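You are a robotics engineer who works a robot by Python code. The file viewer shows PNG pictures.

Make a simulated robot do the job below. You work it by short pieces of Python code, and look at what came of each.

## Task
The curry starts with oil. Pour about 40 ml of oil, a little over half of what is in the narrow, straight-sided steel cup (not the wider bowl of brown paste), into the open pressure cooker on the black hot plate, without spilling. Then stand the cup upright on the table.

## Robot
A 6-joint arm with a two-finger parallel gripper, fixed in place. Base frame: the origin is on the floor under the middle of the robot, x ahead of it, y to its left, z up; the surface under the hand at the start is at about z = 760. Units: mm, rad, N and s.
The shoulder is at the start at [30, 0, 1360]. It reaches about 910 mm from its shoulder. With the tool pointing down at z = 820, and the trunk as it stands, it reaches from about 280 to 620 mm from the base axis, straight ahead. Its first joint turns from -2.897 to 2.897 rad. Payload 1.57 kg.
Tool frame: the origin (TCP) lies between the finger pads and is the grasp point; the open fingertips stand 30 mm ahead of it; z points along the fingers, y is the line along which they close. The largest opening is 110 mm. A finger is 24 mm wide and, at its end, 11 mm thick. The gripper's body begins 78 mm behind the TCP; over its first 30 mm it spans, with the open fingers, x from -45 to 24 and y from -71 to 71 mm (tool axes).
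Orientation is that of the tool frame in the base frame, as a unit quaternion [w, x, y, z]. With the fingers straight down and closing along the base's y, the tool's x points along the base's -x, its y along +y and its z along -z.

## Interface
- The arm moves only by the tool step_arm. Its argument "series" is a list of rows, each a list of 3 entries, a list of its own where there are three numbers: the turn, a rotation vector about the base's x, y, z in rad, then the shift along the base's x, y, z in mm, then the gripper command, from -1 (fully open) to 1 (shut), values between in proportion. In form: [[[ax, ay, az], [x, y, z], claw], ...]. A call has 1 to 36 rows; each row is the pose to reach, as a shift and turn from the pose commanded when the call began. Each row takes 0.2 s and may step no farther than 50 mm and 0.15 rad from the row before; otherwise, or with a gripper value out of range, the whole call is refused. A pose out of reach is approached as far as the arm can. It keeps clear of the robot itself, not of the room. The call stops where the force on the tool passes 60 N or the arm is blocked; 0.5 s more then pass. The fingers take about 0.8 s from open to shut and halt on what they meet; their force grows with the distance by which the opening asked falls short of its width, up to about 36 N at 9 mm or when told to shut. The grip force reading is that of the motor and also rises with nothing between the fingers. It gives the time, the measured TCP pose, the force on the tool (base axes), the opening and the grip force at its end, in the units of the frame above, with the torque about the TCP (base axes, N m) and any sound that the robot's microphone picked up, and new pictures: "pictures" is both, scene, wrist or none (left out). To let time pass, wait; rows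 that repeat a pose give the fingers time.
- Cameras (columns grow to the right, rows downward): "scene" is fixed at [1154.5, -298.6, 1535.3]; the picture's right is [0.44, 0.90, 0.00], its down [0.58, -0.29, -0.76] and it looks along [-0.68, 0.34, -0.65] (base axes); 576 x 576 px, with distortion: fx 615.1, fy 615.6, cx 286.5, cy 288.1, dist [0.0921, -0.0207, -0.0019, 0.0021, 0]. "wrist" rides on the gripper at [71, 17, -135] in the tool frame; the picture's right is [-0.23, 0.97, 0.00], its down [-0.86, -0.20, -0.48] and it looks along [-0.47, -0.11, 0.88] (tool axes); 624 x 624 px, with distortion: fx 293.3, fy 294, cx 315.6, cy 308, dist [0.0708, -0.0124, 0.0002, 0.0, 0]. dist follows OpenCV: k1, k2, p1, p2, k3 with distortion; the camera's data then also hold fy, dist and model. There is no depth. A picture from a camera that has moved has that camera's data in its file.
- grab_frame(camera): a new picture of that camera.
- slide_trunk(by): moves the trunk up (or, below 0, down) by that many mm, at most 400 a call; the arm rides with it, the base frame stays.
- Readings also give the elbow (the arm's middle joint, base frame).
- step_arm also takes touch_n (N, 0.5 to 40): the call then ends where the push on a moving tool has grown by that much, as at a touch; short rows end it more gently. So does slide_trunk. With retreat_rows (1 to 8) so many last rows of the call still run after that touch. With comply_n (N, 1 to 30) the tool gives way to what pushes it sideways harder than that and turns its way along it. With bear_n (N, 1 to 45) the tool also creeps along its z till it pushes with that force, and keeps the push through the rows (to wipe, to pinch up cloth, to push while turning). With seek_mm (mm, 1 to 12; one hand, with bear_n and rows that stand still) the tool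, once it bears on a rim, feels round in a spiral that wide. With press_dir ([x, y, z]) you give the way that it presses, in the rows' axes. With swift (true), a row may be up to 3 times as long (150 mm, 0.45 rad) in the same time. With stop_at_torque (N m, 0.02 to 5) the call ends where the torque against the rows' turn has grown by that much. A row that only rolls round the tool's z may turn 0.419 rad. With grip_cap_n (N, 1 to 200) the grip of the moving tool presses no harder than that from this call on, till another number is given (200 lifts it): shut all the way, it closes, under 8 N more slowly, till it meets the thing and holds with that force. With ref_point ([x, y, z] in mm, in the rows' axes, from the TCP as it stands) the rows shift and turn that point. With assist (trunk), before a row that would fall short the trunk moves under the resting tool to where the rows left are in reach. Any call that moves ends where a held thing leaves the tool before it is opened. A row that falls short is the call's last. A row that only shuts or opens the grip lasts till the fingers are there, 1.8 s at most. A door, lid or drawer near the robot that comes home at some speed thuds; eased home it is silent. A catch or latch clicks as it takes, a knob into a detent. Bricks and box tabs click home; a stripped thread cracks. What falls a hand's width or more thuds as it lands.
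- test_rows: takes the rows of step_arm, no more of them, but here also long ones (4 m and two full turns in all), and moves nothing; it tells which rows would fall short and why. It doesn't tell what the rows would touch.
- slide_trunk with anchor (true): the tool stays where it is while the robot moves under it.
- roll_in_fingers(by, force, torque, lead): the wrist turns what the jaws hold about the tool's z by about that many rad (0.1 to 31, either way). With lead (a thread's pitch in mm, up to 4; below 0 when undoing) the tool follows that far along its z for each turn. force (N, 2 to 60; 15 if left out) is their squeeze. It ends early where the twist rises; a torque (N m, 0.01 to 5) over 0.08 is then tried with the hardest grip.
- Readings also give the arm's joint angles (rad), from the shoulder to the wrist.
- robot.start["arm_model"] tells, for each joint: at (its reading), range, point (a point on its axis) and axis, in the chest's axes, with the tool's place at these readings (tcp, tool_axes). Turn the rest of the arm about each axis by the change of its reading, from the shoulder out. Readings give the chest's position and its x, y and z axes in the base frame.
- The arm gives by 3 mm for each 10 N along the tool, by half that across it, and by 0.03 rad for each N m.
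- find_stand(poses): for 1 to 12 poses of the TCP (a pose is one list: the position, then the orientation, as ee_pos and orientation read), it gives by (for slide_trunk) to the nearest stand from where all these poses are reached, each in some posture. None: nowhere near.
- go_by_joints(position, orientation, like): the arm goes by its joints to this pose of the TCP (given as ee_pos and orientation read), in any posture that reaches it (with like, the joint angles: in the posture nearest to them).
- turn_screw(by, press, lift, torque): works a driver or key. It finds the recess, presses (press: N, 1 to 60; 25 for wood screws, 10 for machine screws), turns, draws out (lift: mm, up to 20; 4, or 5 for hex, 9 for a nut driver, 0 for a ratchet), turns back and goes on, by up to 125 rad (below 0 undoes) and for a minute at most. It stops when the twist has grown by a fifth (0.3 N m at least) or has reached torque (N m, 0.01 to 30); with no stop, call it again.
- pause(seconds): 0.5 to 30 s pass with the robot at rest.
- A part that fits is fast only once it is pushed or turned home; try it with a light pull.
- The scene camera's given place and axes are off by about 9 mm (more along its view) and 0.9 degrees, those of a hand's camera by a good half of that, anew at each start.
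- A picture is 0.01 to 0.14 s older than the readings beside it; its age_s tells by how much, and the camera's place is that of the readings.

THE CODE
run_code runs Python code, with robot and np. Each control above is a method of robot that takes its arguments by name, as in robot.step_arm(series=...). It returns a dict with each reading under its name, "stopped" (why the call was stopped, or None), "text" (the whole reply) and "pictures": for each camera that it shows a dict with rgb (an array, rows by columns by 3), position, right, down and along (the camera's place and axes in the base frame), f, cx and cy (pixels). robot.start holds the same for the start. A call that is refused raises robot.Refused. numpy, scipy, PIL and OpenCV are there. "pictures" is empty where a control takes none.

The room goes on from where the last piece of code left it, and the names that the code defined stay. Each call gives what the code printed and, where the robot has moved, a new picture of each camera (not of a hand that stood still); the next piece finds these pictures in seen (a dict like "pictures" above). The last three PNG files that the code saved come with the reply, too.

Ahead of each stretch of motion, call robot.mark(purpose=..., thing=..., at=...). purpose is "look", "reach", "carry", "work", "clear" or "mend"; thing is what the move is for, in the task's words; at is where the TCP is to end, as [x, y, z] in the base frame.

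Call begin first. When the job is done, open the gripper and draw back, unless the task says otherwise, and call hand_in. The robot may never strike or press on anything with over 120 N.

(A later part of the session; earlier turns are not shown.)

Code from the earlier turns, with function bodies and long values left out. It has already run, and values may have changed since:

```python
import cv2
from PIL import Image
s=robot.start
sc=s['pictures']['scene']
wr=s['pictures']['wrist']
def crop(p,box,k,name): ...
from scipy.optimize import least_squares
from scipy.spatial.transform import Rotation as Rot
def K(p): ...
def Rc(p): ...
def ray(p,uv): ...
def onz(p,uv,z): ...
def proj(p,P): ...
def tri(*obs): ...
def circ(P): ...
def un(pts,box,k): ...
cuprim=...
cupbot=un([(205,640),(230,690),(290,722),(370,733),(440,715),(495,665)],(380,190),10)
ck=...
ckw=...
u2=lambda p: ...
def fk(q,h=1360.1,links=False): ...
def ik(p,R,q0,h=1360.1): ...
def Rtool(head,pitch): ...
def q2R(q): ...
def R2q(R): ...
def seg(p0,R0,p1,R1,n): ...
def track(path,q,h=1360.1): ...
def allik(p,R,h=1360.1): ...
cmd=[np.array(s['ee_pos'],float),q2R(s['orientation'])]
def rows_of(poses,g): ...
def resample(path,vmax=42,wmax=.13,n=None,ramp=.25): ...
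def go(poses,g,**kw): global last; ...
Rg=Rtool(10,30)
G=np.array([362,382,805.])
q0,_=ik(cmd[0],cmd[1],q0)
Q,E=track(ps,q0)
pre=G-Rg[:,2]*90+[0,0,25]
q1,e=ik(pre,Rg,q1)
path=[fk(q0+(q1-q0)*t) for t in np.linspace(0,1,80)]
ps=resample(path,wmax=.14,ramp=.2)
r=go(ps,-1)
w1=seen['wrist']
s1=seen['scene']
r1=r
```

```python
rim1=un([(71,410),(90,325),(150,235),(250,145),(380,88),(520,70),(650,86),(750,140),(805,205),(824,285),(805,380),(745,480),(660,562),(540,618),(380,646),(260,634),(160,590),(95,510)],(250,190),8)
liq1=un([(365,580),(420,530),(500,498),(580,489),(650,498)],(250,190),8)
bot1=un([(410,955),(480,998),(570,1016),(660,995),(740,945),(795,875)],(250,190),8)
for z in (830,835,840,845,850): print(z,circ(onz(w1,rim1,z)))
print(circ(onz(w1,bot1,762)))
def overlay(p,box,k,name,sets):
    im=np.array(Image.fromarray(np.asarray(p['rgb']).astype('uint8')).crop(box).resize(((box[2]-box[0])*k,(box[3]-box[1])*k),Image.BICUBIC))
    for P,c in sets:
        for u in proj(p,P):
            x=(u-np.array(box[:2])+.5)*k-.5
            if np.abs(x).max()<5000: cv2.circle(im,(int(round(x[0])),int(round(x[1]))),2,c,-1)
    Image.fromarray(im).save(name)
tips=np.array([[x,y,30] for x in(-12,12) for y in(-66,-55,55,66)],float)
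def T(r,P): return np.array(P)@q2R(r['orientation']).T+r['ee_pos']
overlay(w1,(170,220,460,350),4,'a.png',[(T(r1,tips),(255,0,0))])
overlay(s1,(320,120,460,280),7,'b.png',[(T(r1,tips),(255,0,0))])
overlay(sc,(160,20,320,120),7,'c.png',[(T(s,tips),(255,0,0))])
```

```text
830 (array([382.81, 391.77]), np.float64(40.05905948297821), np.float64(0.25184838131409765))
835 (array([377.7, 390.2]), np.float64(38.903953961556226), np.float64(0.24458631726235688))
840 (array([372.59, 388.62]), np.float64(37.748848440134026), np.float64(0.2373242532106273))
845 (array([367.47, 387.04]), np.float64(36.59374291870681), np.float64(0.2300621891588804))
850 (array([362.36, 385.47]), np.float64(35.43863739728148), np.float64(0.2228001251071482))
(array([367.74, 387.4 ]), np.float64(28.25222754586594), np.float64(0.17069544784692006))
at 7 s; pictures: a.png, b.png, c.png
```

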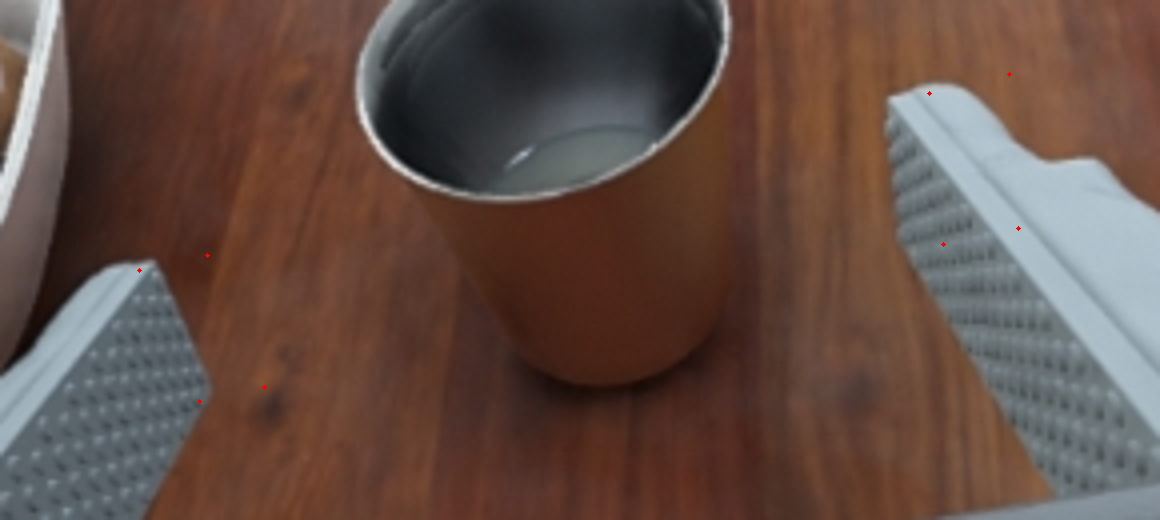

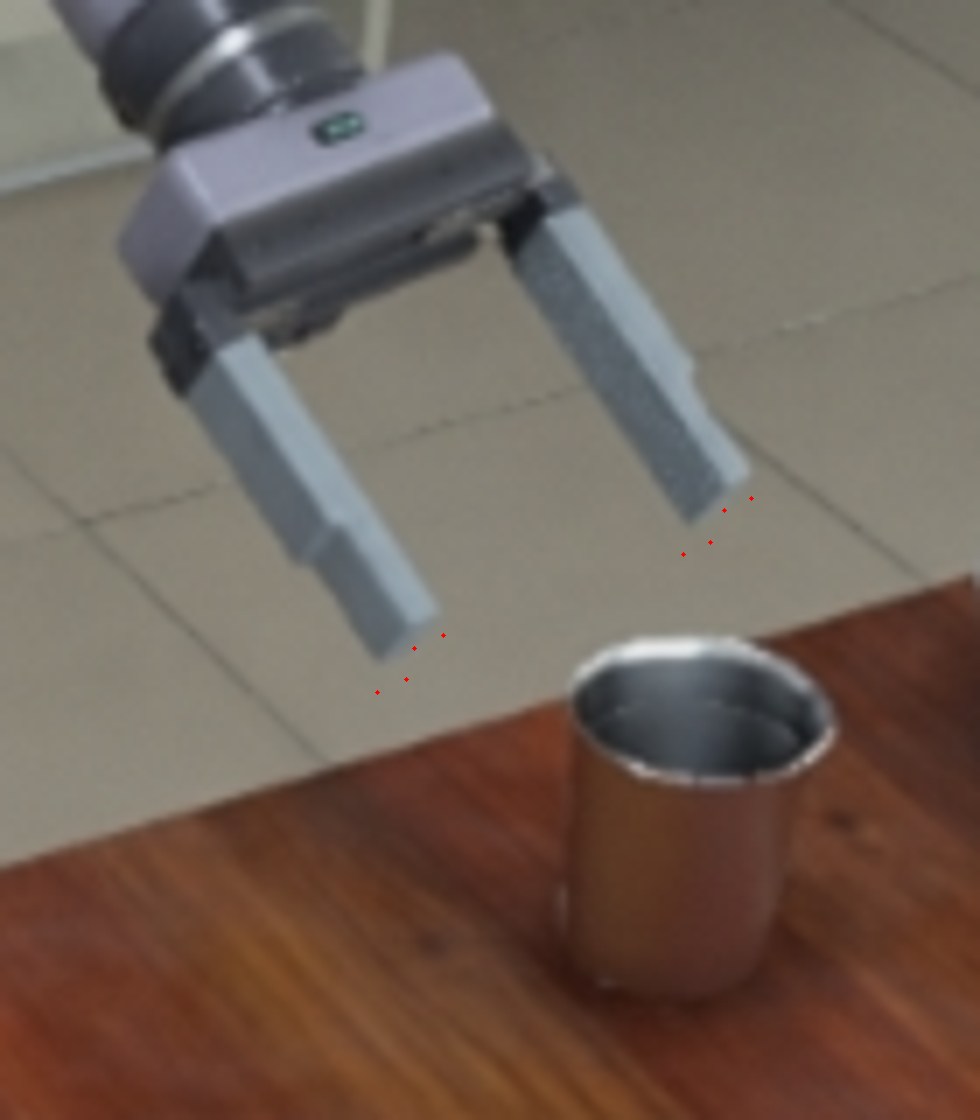

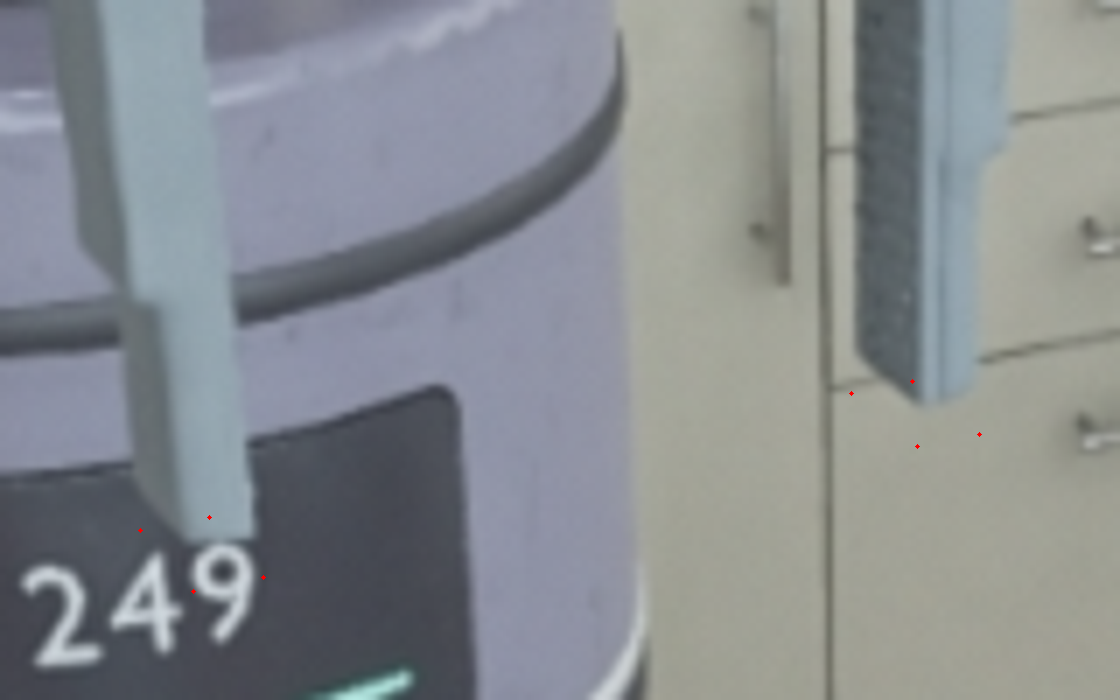

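```python
def corr(p,d):
    R=Rc(p);U,_,V=np.linalg.svd(R);R=U@V
    R2=Rot.from_rotvec(d[3:]).as_matrix().T@R
    q=dict(p);q['position']=p['position']+d[:3]@R;q['right'],q['down'],q['along']=R2
    return q
fw=[((12,-55,30),(153,260)),((-12,-55,30),(213,391)),((12,55,30),(887,99)),((-12,55,30),(899,243))]
fs1=[((12,55,30),(440,613)),((-12,66,30),(382,663)),((12,-66,30),(752,473)),((-12,-55,30),(689,526))]
fs0=[((-12,-55,30),(257,535)),((-12,55,30),(922,407)),((12,55,30),(858,354))]
pairs=[(u2((258,1013)),u2((449,536))),(u2((160,743)),u2((329,312))),(u2((941,713)),u2((978,390)))]
for a,b in [((82,122),(86,88)),((140,95),(153,45)),((448,211),(450,435)),((590,219),(582,478)),((770,296),(695,625)),((120,518),(131,750))]:
    pairs.append((un([a],(160,230),4)[0],un([b],(220,80),4)[0]))
knots=[(un([(843,822)],(320,120),7)[0],un([(270,408)],(170,220),4)[0]),(un([(432,943)],(320,120),7)[0],un([(855,392)],(170,220),4)[0])]
rim0=un([(490,2),(540,48),(600,64),(680,44),(745,3)],(510,0),8)
def cres(p,uv,c,rad):
    P=onz(p,uv,c[2]);d=np.linalg.norm(P[:,:2]-c[:2],axis=1)
    Q=P.copy();Q[:,:2]=c[:2]+(P[:,:2]-c[:2])*(rad/d)[:,None]
    return np.sign(d-rad)*np.linalg.norm(proj(p,Q)-uv,axis=1)
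def base_res(x):
    ds,dw=x[:6],x[6:12];S=corr(sc,ds);W0=corr(wr,dw);W1=corr(w1,dw);o=[]
    o+=[ds[:3]/6,ds[3:]/.01,dw[:3]/3.5,dw[3:]/.006]
    for P,u in fw: o.append((proj(W1,T(r1,P))[0]-un([u],(170,220),4)[0])/1.)
    for P,u in fs1: o.append((proj(S,T(r1,P))[0]-un([u],(320,120),7)[0])/.6)
    for P,u in fs0: o.append((proj(S,T(s,P))[0]-un([u],(160,20),7)[0])/.8)
    for a,b in pairs:
        X,_=tri((S,a),(W0,b));o+=[(proj(S,X)[0]-a)/.8,(proj(W0,X)[0]-b)/.8]
    for a,b in knots:
        X,_=tri((S,a),(W1,b));o+=[(proj(S,X)[0]-a)/.8,(proj(W1,X)[0]-b)/1.5,[(X[2]-x[20])/1]]
    o+=[cres(S,cuprim,x[12:15],x[15])/.6,cres(W1,rim1,x[12:15],x[15])/.6,cres(W0,rim0,x[12:15],x[15])/1]
    o+=[cres(S,ck,x[16:19],x[19])/.8,cres(W0,ckw,x[16:19],x[19])/.8]
    return np.concatenate(o)
x0=np.r_[np.zeros(12),367,383,843,37,645,-60,955,110,760]
f=least_squares(base_res,x0,x_scale=np.r_[[1,1,1,.002,.002,.002]*2,np.ones(9)]);X=f.x
np.set_printoptions(precision=3)
print(X,f.cost,len(f.fun));print(np.sqrt(np.diag(np.linalg.inv(f.jac.T@f.jac))))
W1=corr(w1,X[6:12])
for z in (758,760,762,765): print(z,circ(onz(W1,bot1,z)))
for z in (765,775,780,785,790): print(z,np.linalg.norm(onz(W1,liq1,z)[:,:2]-X[12:14],axis=1))
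side=un([(190,625),(290,790),(360,895),(820,480),(826,650),(826,780)],(250,190),8)
d=ray(W1,side);c=X[12:14]-W1['position'][:2];n=np.linalg.norm(d[:,:2],axis=1)
print((d[:,0]*c[1]-d[:,1]*c[0])/n, W1['position'][2]+d[:,2]*(d[:,:2]@c)/n**2)
```

```text
[ -2.455   1.06    4.389  -0.005   0.002  -0.      5.196  -0.847   1.318  -0.001   0.011   0.    367.96  379.469 843.904  36.255 645.465 -53.25  956.943
 109.822 759.686] 27.62863065915584 145
[1.8   2.179 2.974 0.002 0.002 0.003 0.617 0.549 0.785 0.002 0.002 0.002 0.501 0.327 0.558 0.178 1.022 0.698 1.329 0.467 0.988]
758 (array([370.511, 379.887]), np.float64(28.449879987643698), np.float64(0.17691289724701215))
760 (array([369.171, 379.496]), np.float64(28.216410667789784), np.float64(0.17546109028639836))
762 (array([367.831, 379.105]), np.float64(27.98294134793117), np.float64(0.17400928332580595))
765 (array([365.821, 378.518]), np.float64(27.632737368148856), np.float64(0.17183157288487852))
765 [48.25  51.054 51.385 50.21  48.216]
775 [39.775 41.971 42.141 41.266 39.909]
780 [35.633 37.451 37.52  36.831 35.874]
785 [31.587 32.955 32.899 32.436 31.957]
790 [27.682 28.493 28.28  28.097 28.208]
[-32.998 -31.159 -29.044  33.914  32.414  30.474] [823.171 791.504 766.514 816.466 787.963 761.867]
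at 7 s; pictures: none, as the robot has not moved
```

```python
G=np.array([368.5,379.4,801.])
robot.mark(purpose='reach',thing='steel cup of oil',at=G.tolist())
ps=resample([tuple(cmd)]+seg(cmd[0],cmd[1],G,Rg,20),n=8,ramp=.35)
r2=go(ps,-1,pictures='both');print(r2['text']);w2=r2['pictures']['wrist'];s2=r2['pictures']['scene']
def ring(c,rad,R=np.eye(3),n=60):
    a=np.linspace(0,2*np.pi,n,endpoint=False);return np.array(c)+np.c_[rad*np.cos(a),rad*np.sin(a),0*a]@R.T
overlay(corr(w2,X[6:12]),(190,160,460,400),4,'a.png',[(ring(X[12:15],X[15]),(255,0,0))])
if not r2['stopped']:
    r3=go([(G,Rg)],1,grip_cap_n=30);print(r3['text'])
```

```text
clock: 8.5
ee_pos: [369.3, 379.7, 800.7]
orientation: [-0.043, 0.862, 0.078, 0.499]
wrist_force: [0.1, 0.2, 1.5]
ft_torque: [-0.04, -0.01, 0.02]
grip_width: 109.9
grip_force: 0.0
joint angles: [-1.206, 1.826, 0.0, 1.293, -2.435, 1.22, -0.363]
elbow: [144.6, 302.3, 1238.3]
joints allow a turn about the tool's z of: [3.316, -2.618]
trunk travel left (down, up): [-353.0, 237.0]
chest position: [-0.1, 0.7, 1360.1]
chest axes: [[1.0, 0.0, 0.0], [0.0, 1.0, 0.0], [0.0, 0.0, 1.0]]
clock: 10.3
ee_pos: [369.3, 379.6, 800.8]
orientation: [-0.045, 0.861, 0.076, 0.5]
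wrist_force: [0.5, -0.7, 0.6]
mean force: [-0.06, -0.15, 0.21]
ft_torque: [0.03, -0.01, 0.0]
grip_width: 64.6
grip_force: 28.1
joint angles: [-1.206, 1.827, 0.0, 1.295, -2.442, 1.225, -0.356]
elbow: [145.7, 301.8, 1235.8]
joints allow a turn about the tool's z of: [3.316, -2.618]
trunk travel left (down, up): [-353.0, 237.0]
chest position: [-0.0, 0.7, 1360.1]
chest axes: [[1.0, 0.0, 0.0], [0.0, 1.0, 0.0], [0.0, 0.0, 1.0]]
at 10 s; pictures: scene, wrist, a.png
```

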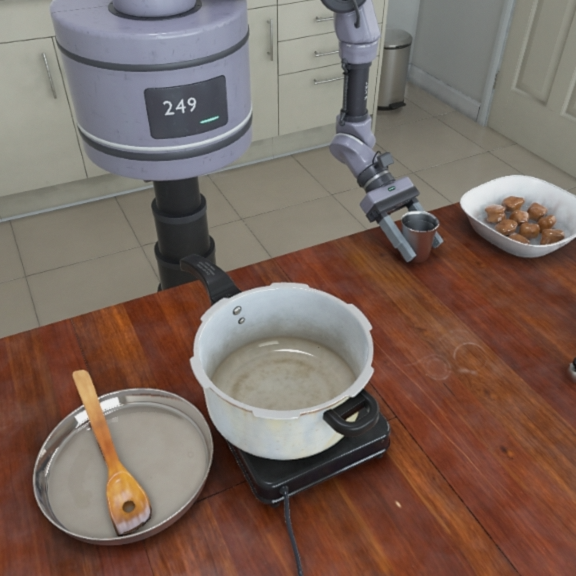

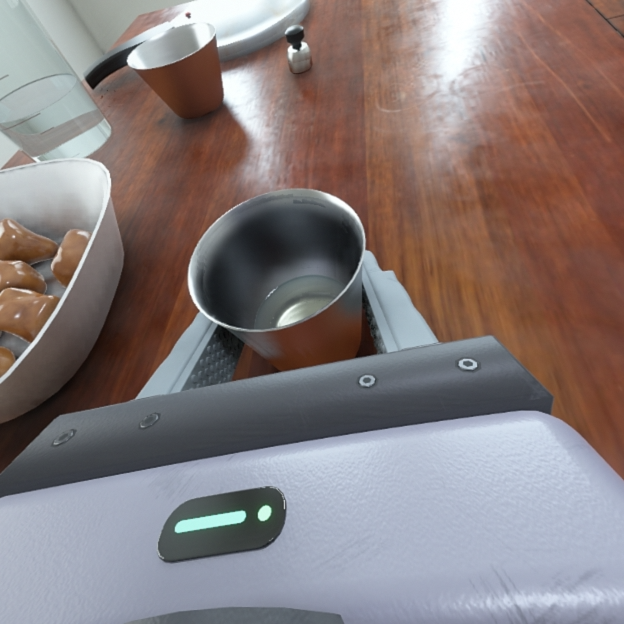

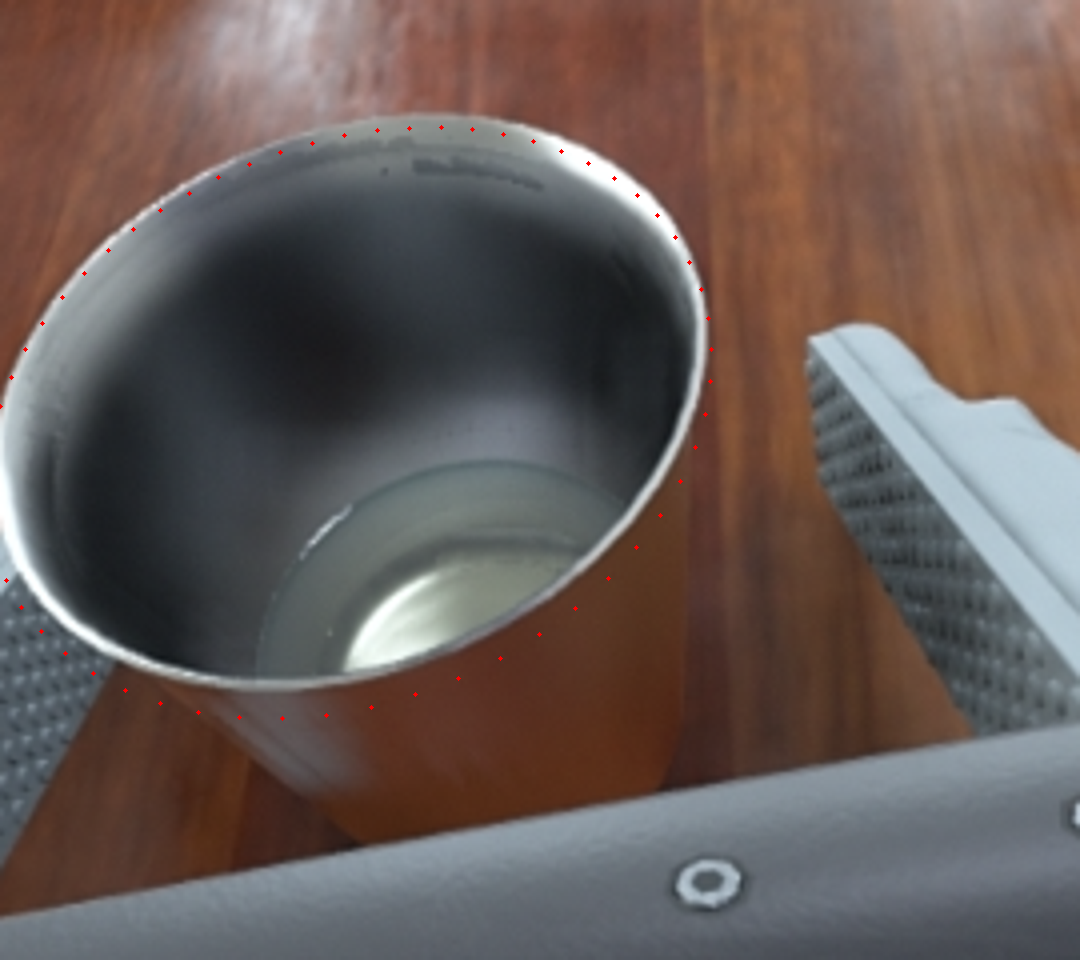

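```python
w3=seen['wrist'];s3=seen['scene']
def gcrop(p,box,k,name,gam=.7):
    a=(255*(np.asarray(p['rgb'])/255.)**gam).astype('uint8');crop({'rgb':a},box,k,name)
gcrop(w3,(180,180,390,380),6,'a.png')
crop(s3,(350,160,460,280),9,'b.png')
print(w2['position'],w3['position'],w2['along'],w3['along'])
```

```text
[290.8 347.7 929.8] [289.  348.1 930.9] [ 0.503  0.196 -0.842] [ 0.504  0.201 -0.84 ]
at 10 s; pictures: a.png, b.png
```

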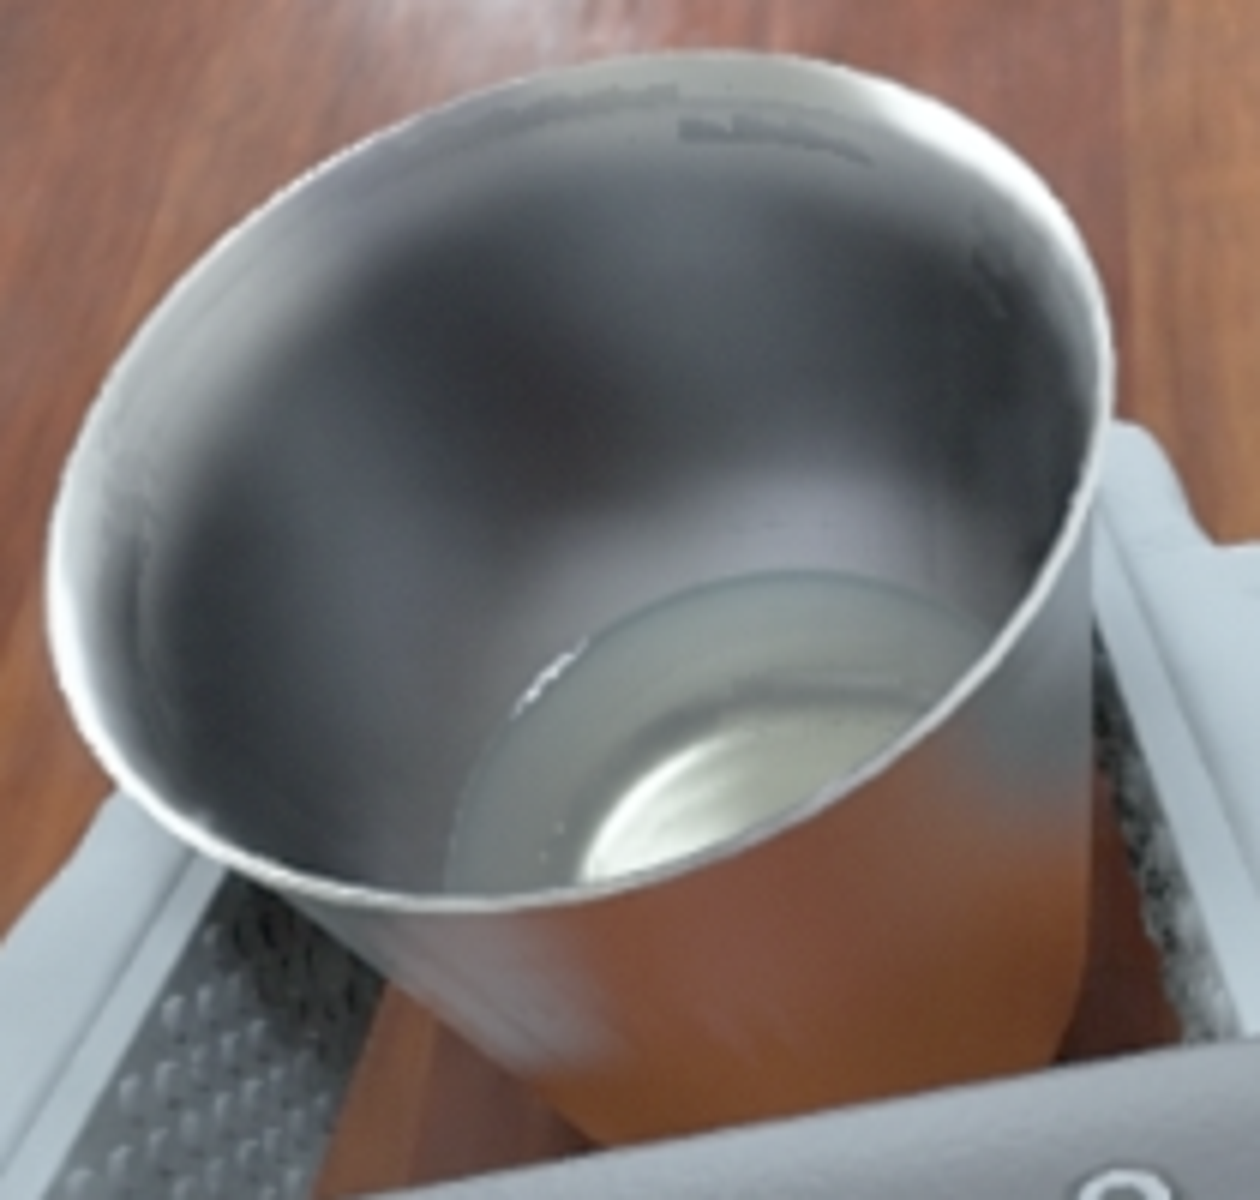

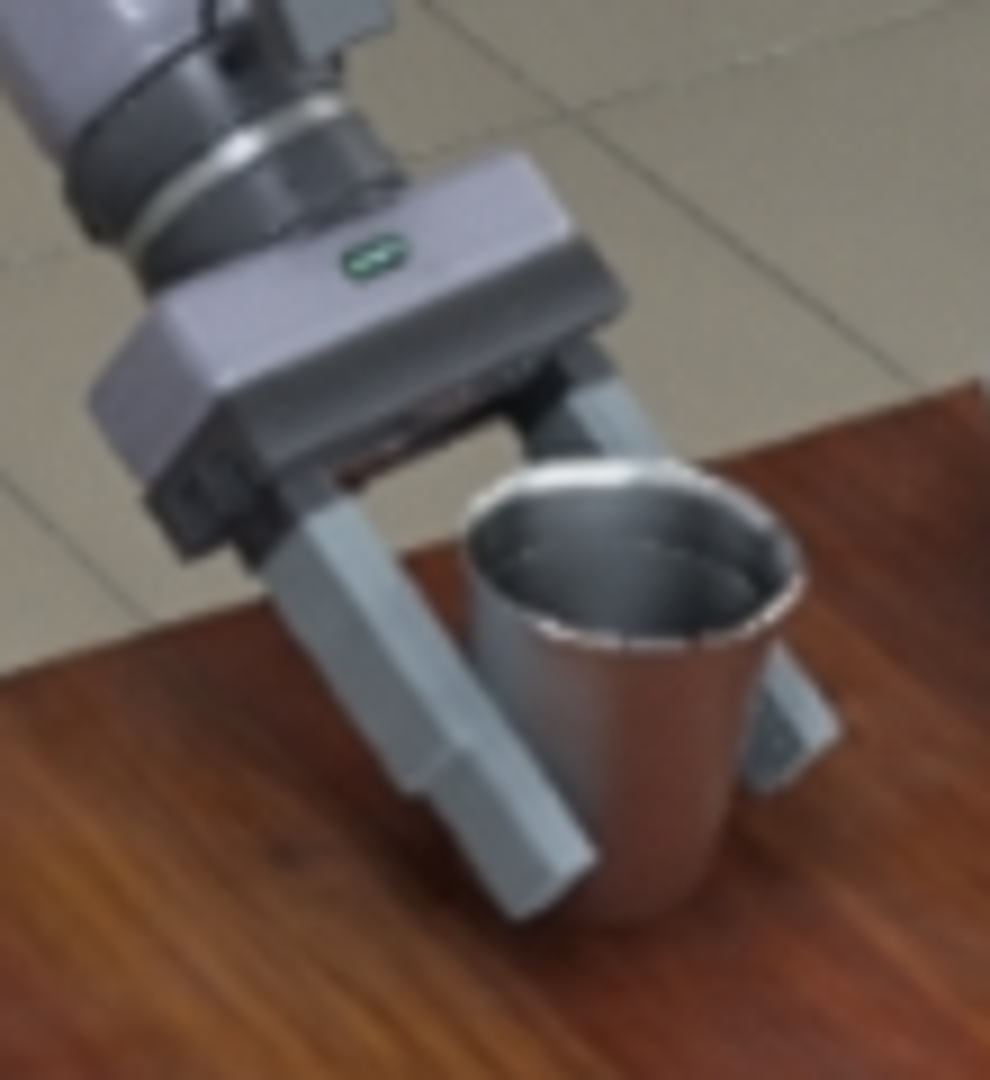

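```python
B3=(180,180)
rim3=un([(46,600),(62,475),(125,355),(230,235),(380,130),(540,68),(700,48),(850,67),(975,125),(1065,215),(1113,360),(1095,500),(1030,635),(930,742),(790,830),(620,893),(450,914),(300,895),(170,835),(80,730)],B3,6)
liq3=un([(448,870),(465,790),(520,708),(590,638),(690,586),(800,568),(900,586),(970,622)],B3,6)
side3=un([(300,915),(400,990),(500,1068),(580,1130),(1092,650),(1091,800),(1087,940)],B3,6)
def sil(p,uv,c):
    d=ray(p,uv);c=c[:2]-p['position'][:2];n=np.linalg.norm(d[:,:2],axis=1)
    return (d[:,0]*c[1]-d[:,1]*c[0])/n, p['position'][2]+d[:,2]*(d[:,:2]@c)/n**2
def res2(x):
    W3=corr(w3,x[6:12]+x[21:27])
    return np.r_[base_res(x[:21]),cres(W3,rim3,x[12:15],x[15])/.6,x[21:24]/1.4,x[24:27]/.005]
f=least_squares(res2,np.r_[X,np.zeros(6)],x_scale=np.r_[[1,1,1,.002,.002,.002]*2,np.ones(9),[1,1,1,.002,.002,.002]]);X2=f.x
print(X2,f.cost)
W3=corr(w3,X2[6:12]+X2[21:27]);W1=corr(w1,X2[6:12]);C=X2[12:15]
print(cres(W3,rim3,C,X2[15]))
print(sil(W3,side3,C));print(sil(W1,side,C))
for z in (782,784,786,788,790): print(z,np.linalg.norm(onz(W3,liq3,z)[:,:2]-C[:2],axis=1),np.linalg.norm(onz(W1,liq1,z)[:,:2]-C[:2],axis=1))
for z in (758,760,762,765): print(z,np.linalg.norm(onz(W1,bot1,z)[:,:2]-C[:2],axis=1),np.linalg.norm(onz(corr(sc,X2[:6]),cupbot,z)[:,:2]-C[:2],axis=1))
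```

```text
[ -2.857   1.414   4.467  -0.005   0.002   0.001   5.45   -0.702   1.295  -0.      0.009   0.001 368.038 379.472 843.896  36.283 645.204 -53.479 956.855
 109.834 759.712   1.459   1.042   0.105  -0.002   0.      0.002] 33.3688318853767
[-0.05   0.086 -0.696 -0.473  0.142  0.518  0.382  0.222 -0.177 -0.238 -0.348 -0.178  0.67   0.567 -0.362 -0.59  -0.45   0.046  0.609  0.292]
(array([-34.311, -33.028, -31.571, -30.062,  33.018,  31.513,  29.287]), array([824.42 , 808.   , 787.074, 766.066, 810.215, 785.067, 753.456]))
(array([-33.021, -31.209, -29.117,  33.914,  32.376,  30.402]), array([823.223, 791.601, 766.653, 816.352, 787.853, 761.771]))
782 [32.287 33.207 33.12  33.977 34.333 34.052 33.1   32.256] [34.093 35.732 35.729 35.095 34.291]
784 [31.354 31.98  31.645 32.351 32.687 32.545 31.859 31.3  ] [32.475 33.93  33.877 33.335 32.726]
786 [30.46  30.78  30.183 30.727 31.042 31.049 30.645 30.383] [30.878 32.134 32.025 31.583 31.185]
788 [29.609 29.61  28.736 29.105 29.399 29.566 29.459 29.507] [29.304 30.343 30.174 29.841 29.674]
790 [28.804 28.473 27.305 27.486 27.756 28.097 28.307 28.677] [27.758 28.559 28.322 28.111 28.196]
758 [27.21  26.202 26.222 25.836 26.141 27.276] [27.712 25.275 23.295 22.941 24.2   31.09 ]
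760 [27.516 26.992 27.317 26.994 27.108 27.832] [27.656 26.82  25.771 25.414 25.586 30.49 ]
762 [27.882 27.814 28.419 28.153 28.093 28.435] [27.861 28.528 28.274 27.915 27.16  30.122]
765 [28.534 29.101 30.082 29.892 29.6   29.417] [28.64  31.335 32.065 31.704 29.81  30.02 ]
at 10 s; pictures: none, as the robot has not moved
```

```python
TZ=759.7;H=84.2
rin=lambda h: np.interp(h,[1.5,3,6,27,49,64,78,82,84.2],[26.5,28.2,29,30.7,32.1,33.1,34.1,34.7,35.6])
hh=np.arange(1.55,H,.1)
def vol(th,lev):   # level measured from the cup's bottom centre along the vertical
    t=np.radians(th);r=rin(hh);a=np.clip((hh*np.cos(t)-lev)/max(np.sin(t),1e-6)/r,-1,1)
    return (r*r*(np.arccos(a)-a*np.sqrt(1-a*a))).sum()*.1/1000
def liplev(th): t=np.radians(th);return (hh*np.cos(t)-rin(hh)*np.sin(t)).max()
print('V0',vol(0,26.5))
for th in (50,55,58,60,62,64,66,68,70,71,72,73,74,75,76,78): print(th,round(vol(th,liplev(th)),1),round(vol(th,liplev(th)+1),1))
# cup frame: x toward the pouring lip, z up the axis, origin at the bottom centre
def Rcup(hd,th): return Rot.from_euler('ZY',[hd,th],degrees=True).as_matrix()
tcp_c=Rcup(10,0).T@(G-np.r_[C[:2],TZ]);lip_c=np.array([36.3,0,H]);print(tcp_c)
def pose_lip(lip,hd,th): return (np.array(lip)+Rcup(hd,th)@(tcp_c-lip_c),Rtool(hd,30+th))
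CK=X2[16:19]
cuppts=np.vstack([ring([0,0,h],rin(h)+1) for h in np.linspace(0,H,8)])
hand=np.array([[x,y,z] for x in(-12,12) for y in(-45,-33,33,45) for z in np.linspace(-78,30,8)]+[[x,y,z] for x in(-45,-10,24) for y in np.linspace(-71,71,7) for z in(-78,-108,-140)],float)
def clear(p,R):
    Rc_=R@Rtool(0,30).T;P=np.vstack([(cuppts-tcp_c)@Rc_.T+p,hand@R.T+p])
    d=np.linalg.norm(P[:,:2]-CK[:2],axis=1);dr=np.maximum(0,np.maximum(109-d,d-124));dz=np.maximum(0,P[:,2]-CK[2])
    return np.hypot(dr,dz).min(),P[:,2].min()
HD=-65;u=np.array([np.cos(np.radians(HD)),np.sin(np.radians(HD)),0])
q=np.array([-0.33,1.31,0,1.45,-1.86,1.2,-0.77])
for th,dz in ((0,120),(20,85),(40,45),(55,10),(65,0),(75,-10),(80,-10)):
    p,R=pose_lip(CK-u*15+[0,0,dz],HD,th);q,e=ik(p,R,q);print(th,p,q,round(e,4),clear(p,R))
```

```text
V0 68.55690033009118
50 119.8 124.8
55 96.4 101.6
58 82.2 87.3
60 73.1 78.0
62 64.4 69.1
64 56.0 60.5
66 48.1 52.4
68 40.6 44.7
70 33.9 37.8
71 30.7 34.5
72 27.6 31.2
73 24.6 28.1
74 21.7 25.2
75 19.0 22.3
76 16.4 19.6
78 11.6 14.4
[ 0.443 -0.151 41.3  ]
0 [ 623.574   -7.45  1033.955] [-0.347  1.326  0.     1.273 -1.707  1.276 -0.976] 0.0 (np.float64(46.836737717308985), np.float64(992.6545679418332))
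20 [ 618.287    3.888 1013.806] [-0.27   1.223  0.     1.327 -1.328  0.935 -1.118] 0.0 (np.float64(27.199000163599443), np.float64(965.7422265329255))
40 [615.465   9.939 992.04 ] [-0.152  1.206  0.     1.275 -0.774  0.746 -1.581] 0.0 (np.float64(8.382196836367276), np.float64(943.0101567964568))
55 [615.184  10.541 971.621] [-0.05   1.273  0.     1.14  -0.338  0.814 -2.074] 0.0 (np.float64(0.0), np.float64(925.7679699908183))
65 [615.892   9.024 971.222] [ 0.018  1.327  0.     1.012 -0.157  0.984 -2.359] 0.0 (np.float64(0.0), np.float64(929.2456188291889))
75 [617.293   6.019 970.387] [ 0.084  1.427  0.     0.812 -0.079  1.234 -2.58 ] 0.0 (np.float64(0.7128199081914125), np.float64(933.5621516155447))
80 [618.241   3.985 974.718] [ 0.115  1.491  0.     0.677 -0.077  1.396 -2.673] 0.0 (np.float64(3.6796484657216433), np.float64(940.0458067538027))
at 10 s; pictures: none, as the robot has not moved
```

```python
from scipy.special import comb
from scipy.interpolate import PchipInterpolator as Pch
def bez(P,t): P=np.array(P,float);n=len(P)-1;return sum(comb(n,i)*t**i*(1-t)**(n-i)*P[i] for i in range(n+1))
sm=lambda t:(lambda x:x*x*(3-2*x))(np.clip(t,0,1))
lipf=Pch([20,40,55,80],[[-15,105],[6,55],[15,22],[15,10]])
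def pour_pose(th):
    a,dz=lipf(th);return pose_lip(CK+u*a+[0,0,dz],HD,th)
E0=pour_pose(20)[0]
def carry(t): return (bez([G,G+[0,0,170],[430,290,1085],E0-u*130+[0,0,45],E0],t),Rtool(10+(HD-10)*sm((t-.08)/.92),30+20*sm((t-.7)/.3)))
cpath=[carry(t) for t in np.linspace(0,1,120)]
cps=resample(cpath,vmax=32,wmax=.1,ramp=.28);print(len(cps))
allp=cps+[pour_pose(t) for t in range(25,80,5)]
Q,E=track(allp,np.array(r3['joint angles']))
for (p,R),q in list(zip(allp,Q))[::2]: print(p,q,np.array(clear(p,R)))
print(robot.test_rows(series=rows_of(cps[::2]+[pour_pose(t) for t in range(20,80,5)],1))['text'])
```

```text
28
[368.509 379.387 802.98 ] [-1.204  1.819  0.     1.303 -2.438  1.219 -0.355] [336.075 761.68 ]
[368.764 379.018 818.812] [-1.203  1.768  0.     1.373 -2.452  1.231 -0.341] [335.627 777.512]
[370.616 376.364 850.313] [-1.196  1.67   0.     1.503 -2.482  1.251 -0.316] [332.399 809.013]
[377.211 367.041 896.374] [-1.177  1.534  0.     1.665 -2.496  1.269 -0.297] [320.702 855.074]
[393.12  344.862 950.437] [-1.142  1.378  0.     1.803 -2.413  1.254 -0.307] [292.508 909.137]
[417.647 310.953 995.682] [-1.083  1.252  0.     1.863 -2.25   1.22  -0.365] [252.92  954.382]
[ 445.401  272.56  1025.915] [-1.003  1.176  0.     1.855 -2.081  1.203 -0.455] [215.166 984.615]
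[ 475.036  231.178 1045.324] [-0.906  1.14   0.     1.803 -1.933  1.21  -0.562] [ 179.458 1004.024]
[ 507.505  184.944 1056.589] [-0.791  1.137  0.     1.713 -1.812  1.237 -0.678] [ 137.354 1015.289]
[ 542.222  133.747 1059.748] [-0.657  1.154  0.     1.597 -1.705  1.248 -0.796] [  88.145 1017.796]
[ 573.276   85.265 1055.445] [-0.505  1.141  0.     1.507 -1.542  1.134 -0.921] [  54.919 1010.438]
[ 596.39    46.137 1047.309] [-0.38   1.141  0.     1.435 -1.394  1.024 -1.043] [  44.972 1000.141]
[ 610.854   19.132 1039.269] [-0.305  1.158  0.     1.383 -1.323  0.967 -1.12 ] [ 44.651 991.333]
[ 617.486    5.583 1034.443] [-0.274  1.172  0.     1.36  -1.315  0.947 -1.141] [ 45.315 986.383]
[ 619.973    0.271 1024.99 ] [-0.233  1.173  0.     1.342 -1.198  0.873 -1.23 ] [ 39.929 976.124]
[ 623.025   -6.274 1009.15 ] [-0.155  1.184  0.     1.29  -0.916  0.777 -1.484] [ 32.128 959.8  ]
[625.761 -12.141 994.059] [-0.077  1.221  0.     1.202 -0.604  0.772 -1.817] [ 27.479 945.723]
[627.863 -16.648 983.621] [-0.003  1.278  0.     1.078 -0.346  0.875 -2.15 ] [ 27.102 937.768]
[628.57  -18.165 986.001] [ 0.063  1.339  0.     0.929 -0.193  1.074 -2.419] [ 30.1   944.024]
[629.972 -21.17  990.969] [ 0.125  1.448  0.     0.693 -0.143  1.362 -2.633] [ 34.519 954.144]
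every row is in reach
at 10 s; pictures: scene, wrist
```

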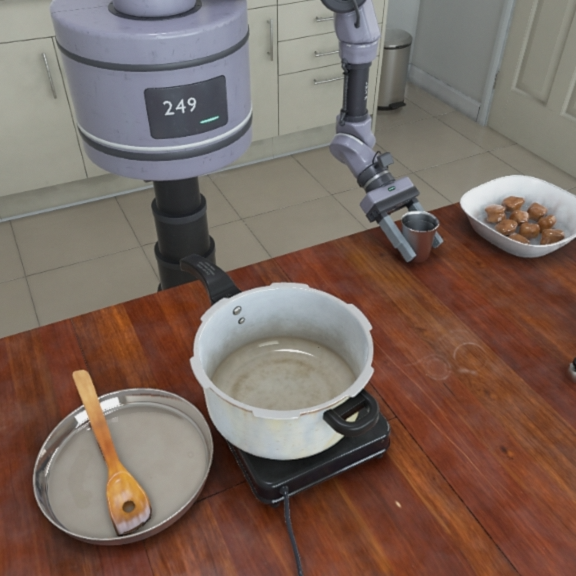

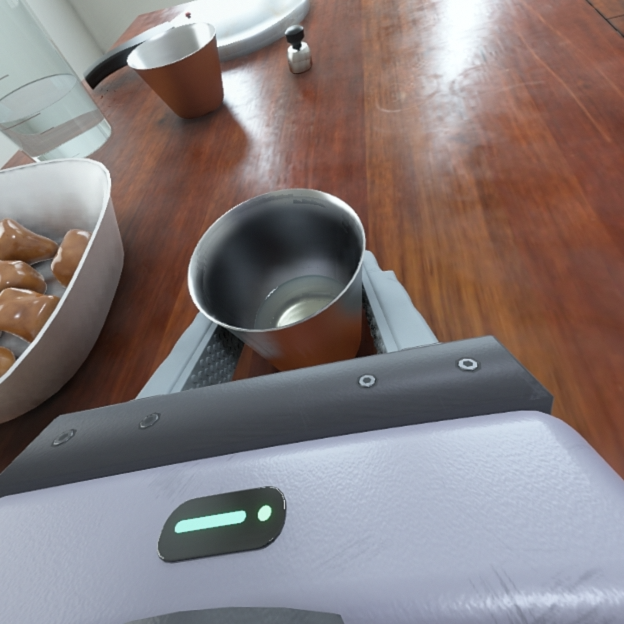

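```python
robot.mark(purpose='carry',thing='steel cup of oil',at=E0.tolist())
r4=go(cps,1);print(r4['text'])
```

```text
clock: 16.2
ee_pos: [616.7, 2.4, 1034.9]
orientation: [0.184, 0.792, -0.505, 0.29]
wrist_force: [0.2, 0.0, -2.2]
ft_torque: [0.0, 0.02, -0.03]
grip_width: 64.6
grip_force: 27.1
joint angles: [-0.271, 1.175, 0.0, 1.365, -1.325, 0.944, -1.129]
elbow: [351.7, 88.3, 1460.1]
joints allow a turn about the tool's z of: [4.014, -1.745]
trunk travel left (down, up): [-353.0, 237.0]
chest position: [0.2, 0.6, 1360.1]
chest axes: [[1.0, 0.0, -0.0001], [0.0, 1.0, 0.0001], [0.0001, -0.0001, 1.0]]
at 16 s; pictures: scene, wrist
```

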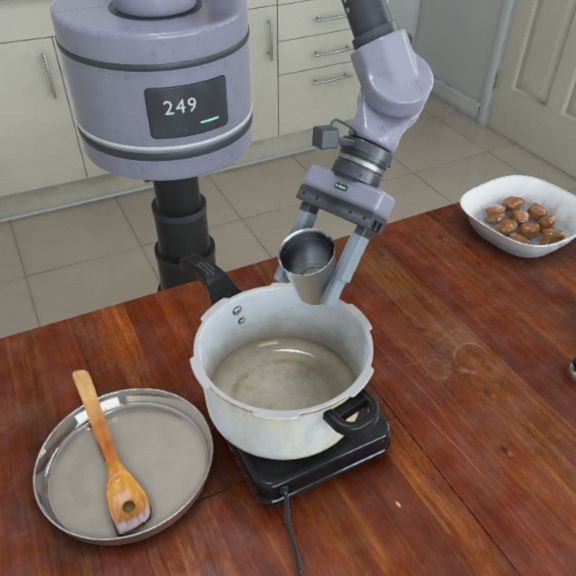

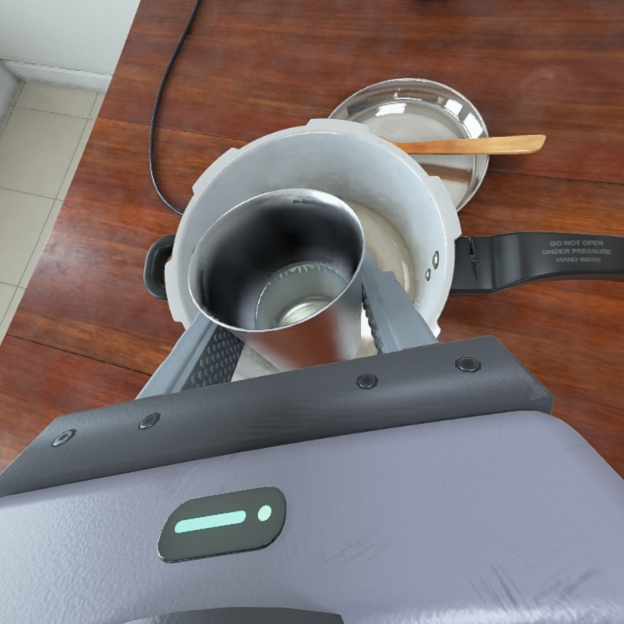

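```python
from scipy.optimize import brentq
w4=seen['wrist'];s4=seen['scene']
# the hand camera in the cup's frame
R0c=Rcup(10,0);WC=dict(W3);WC['position']=R0c.T@(W3['position']-np.r_[C[:2],TZ])
for k in('right','down','along'): WC[k]=R0c.T@W3[k]
Rtc=Rg.T@R0c
def upc(r): return (q2R(r['orientation'])@Rtc)[2]
def edge(up,V,n=90):
    th=np.degrees(np.arccos(up[2]));lev=brentq(lambda l:vol(th,l)-V,-40,90);o=[]
    for a in np.linspace(0,2*np.pi,n,endpoint=False):
        P=np.c_[rin(hh)*np.cos(a),rin(hh)*np.sin(a),hh];z=P@up-lev
        if z[0]<0<z[-1]: o.append(P[np.argmax(z>0)])
    return np.array(o)
def wall_hit(uv):
    o=[]
    for d in ray(WC,uv):
        P=WC['position']+np.arange(60,260,.05)[:,None]*d
        ins=(P[:,2]<H)&(P[:,2]>1.5)&(np.hypot(P[:,0],P[:,1])<rin(P[:,2]))
        o.append(P[np.where(ins)[0][-1]] if ins.any() else [np.nan]*3)
    return np.array(o)
def show(w,r,Vs,name):
    p=dict(WC);p['rgb']=(255*(np.asarray(w['rgb'])/255.)**.7).astype('uint8')
    overlay(p,(180,180,390,380),6,name,[(ring([0,0,H],36.28),(255,0,0))]+[(edge(upc(r),V,50),c) for V,c in zip(Vs,[(0,255,0),(255,255,0),(0,200,255)])])
print(upc(r4),np.degrees(np.arccos(upc(r4)[2])))
show(w4,r4,[69],'a.png')
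overlay(corr(w4,X2[6:12]),(130,90,500,400),3,'b.png',[(ring(CK,109.8),(255,0,0))])
```

```text
[-0.339  0.001  0.941] 19.831293243594313
at 16 s; pictures: a.png, b.png
```

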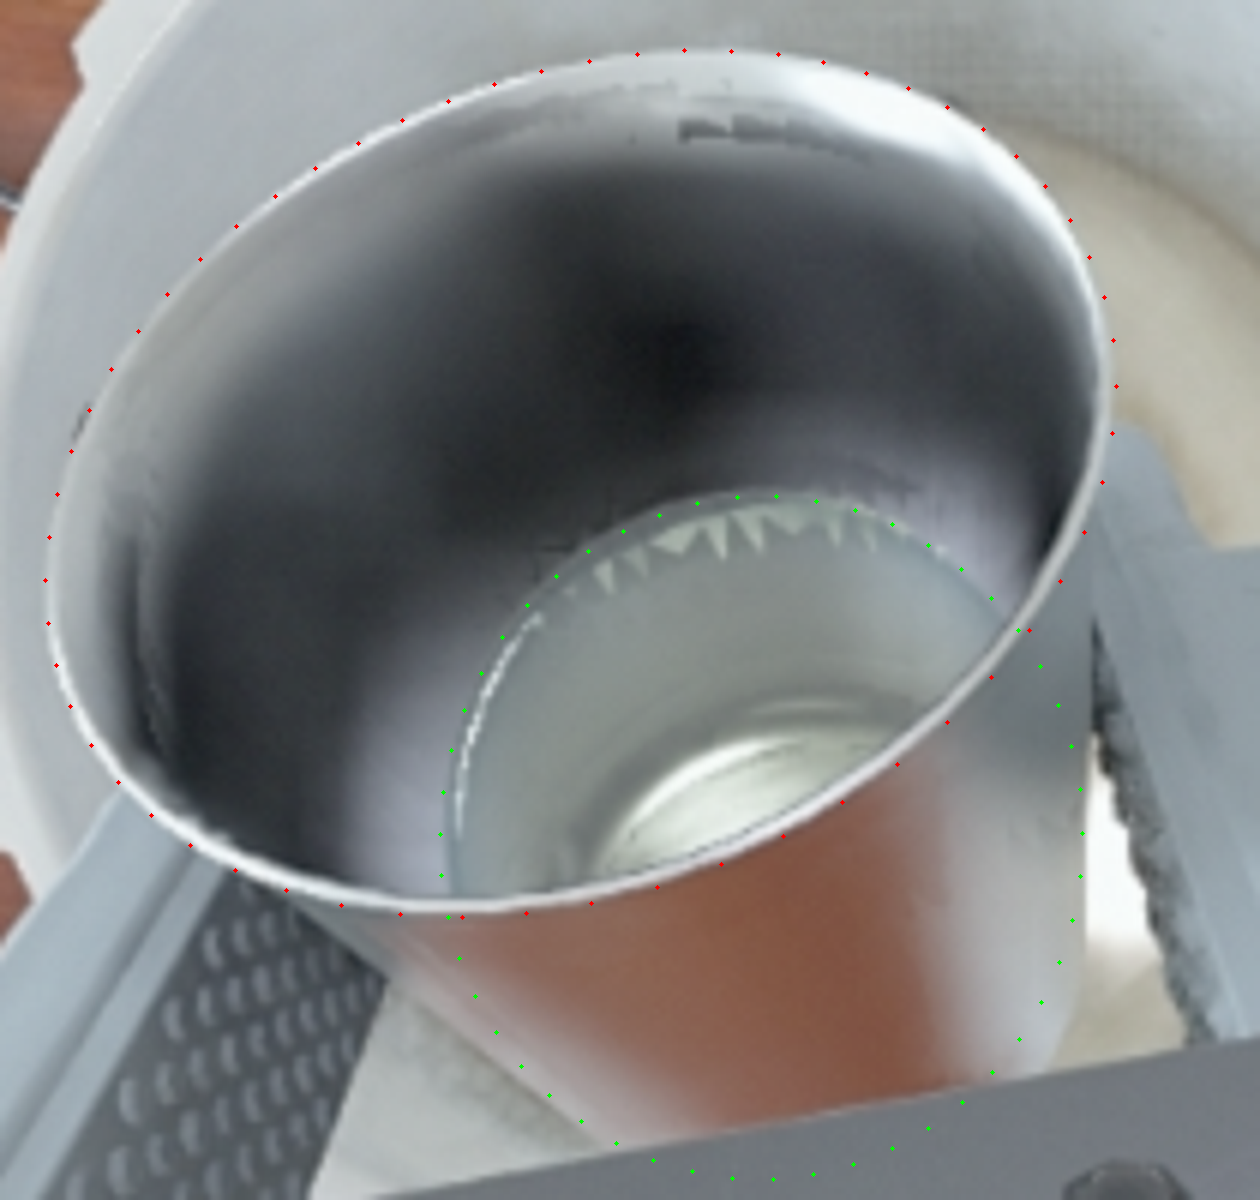

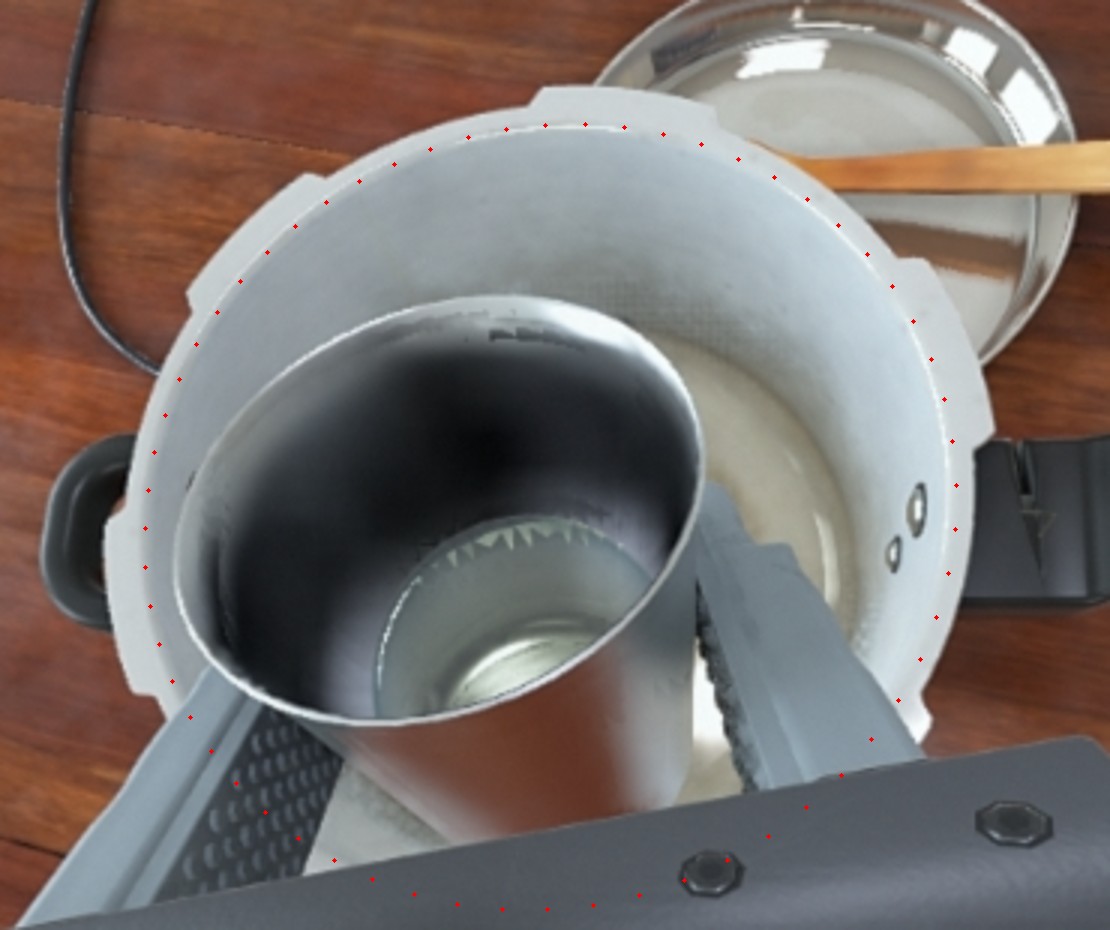

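```python
robot.mark(purpose='work',thing='pour oil into the pressure cooker',at=pour_pose(57)[0].tolist())
ps=resample([pour_pose(t) for t in np.linspace(20,57,60)],n=14,ramp=.35)
r5=go(ps,1);print(r5['text'])
w5=robot.grab_frame(camera='wrist')['pictures']['wrist']
print(upc(r5),np.degrees(np.arccos(upc(r5)[2])))
show(w5,r5,[69,75],'a.png')
```

```text
clock: 19.5
ee_pos: [627.7, -20.0, 983.5]
orientation: [0.013, 0.844, -0.535, 0.024]
wrist_force: [-0.2, 0.2, -1.3]
ft_torque: [-0.02, 0.02, 0.0]
grip_width: 64.6
grip_force: 27.6
joint angles: [0.012, 1.286, 0.0, 1.059, -0.304, 0.899, -2.211]
elbow: [369.9, -5.5, 1423.3]
joints allow a turn about the tool's z of: [5.236, -0.698]
trunk travel left (down, up): [-353.0, 237.0]
chest position: [0.2, 0.6, 1360.1]
chest axes: [[1.0, 0.0, -0.0002], [0.0, 1.0, 0.0001], [0.0002, -0.0001, 1.0]]
[-0.838  0.004  0.546] 56.8783785231786
at 20 s; pictures: scene, wrist, a.png
```

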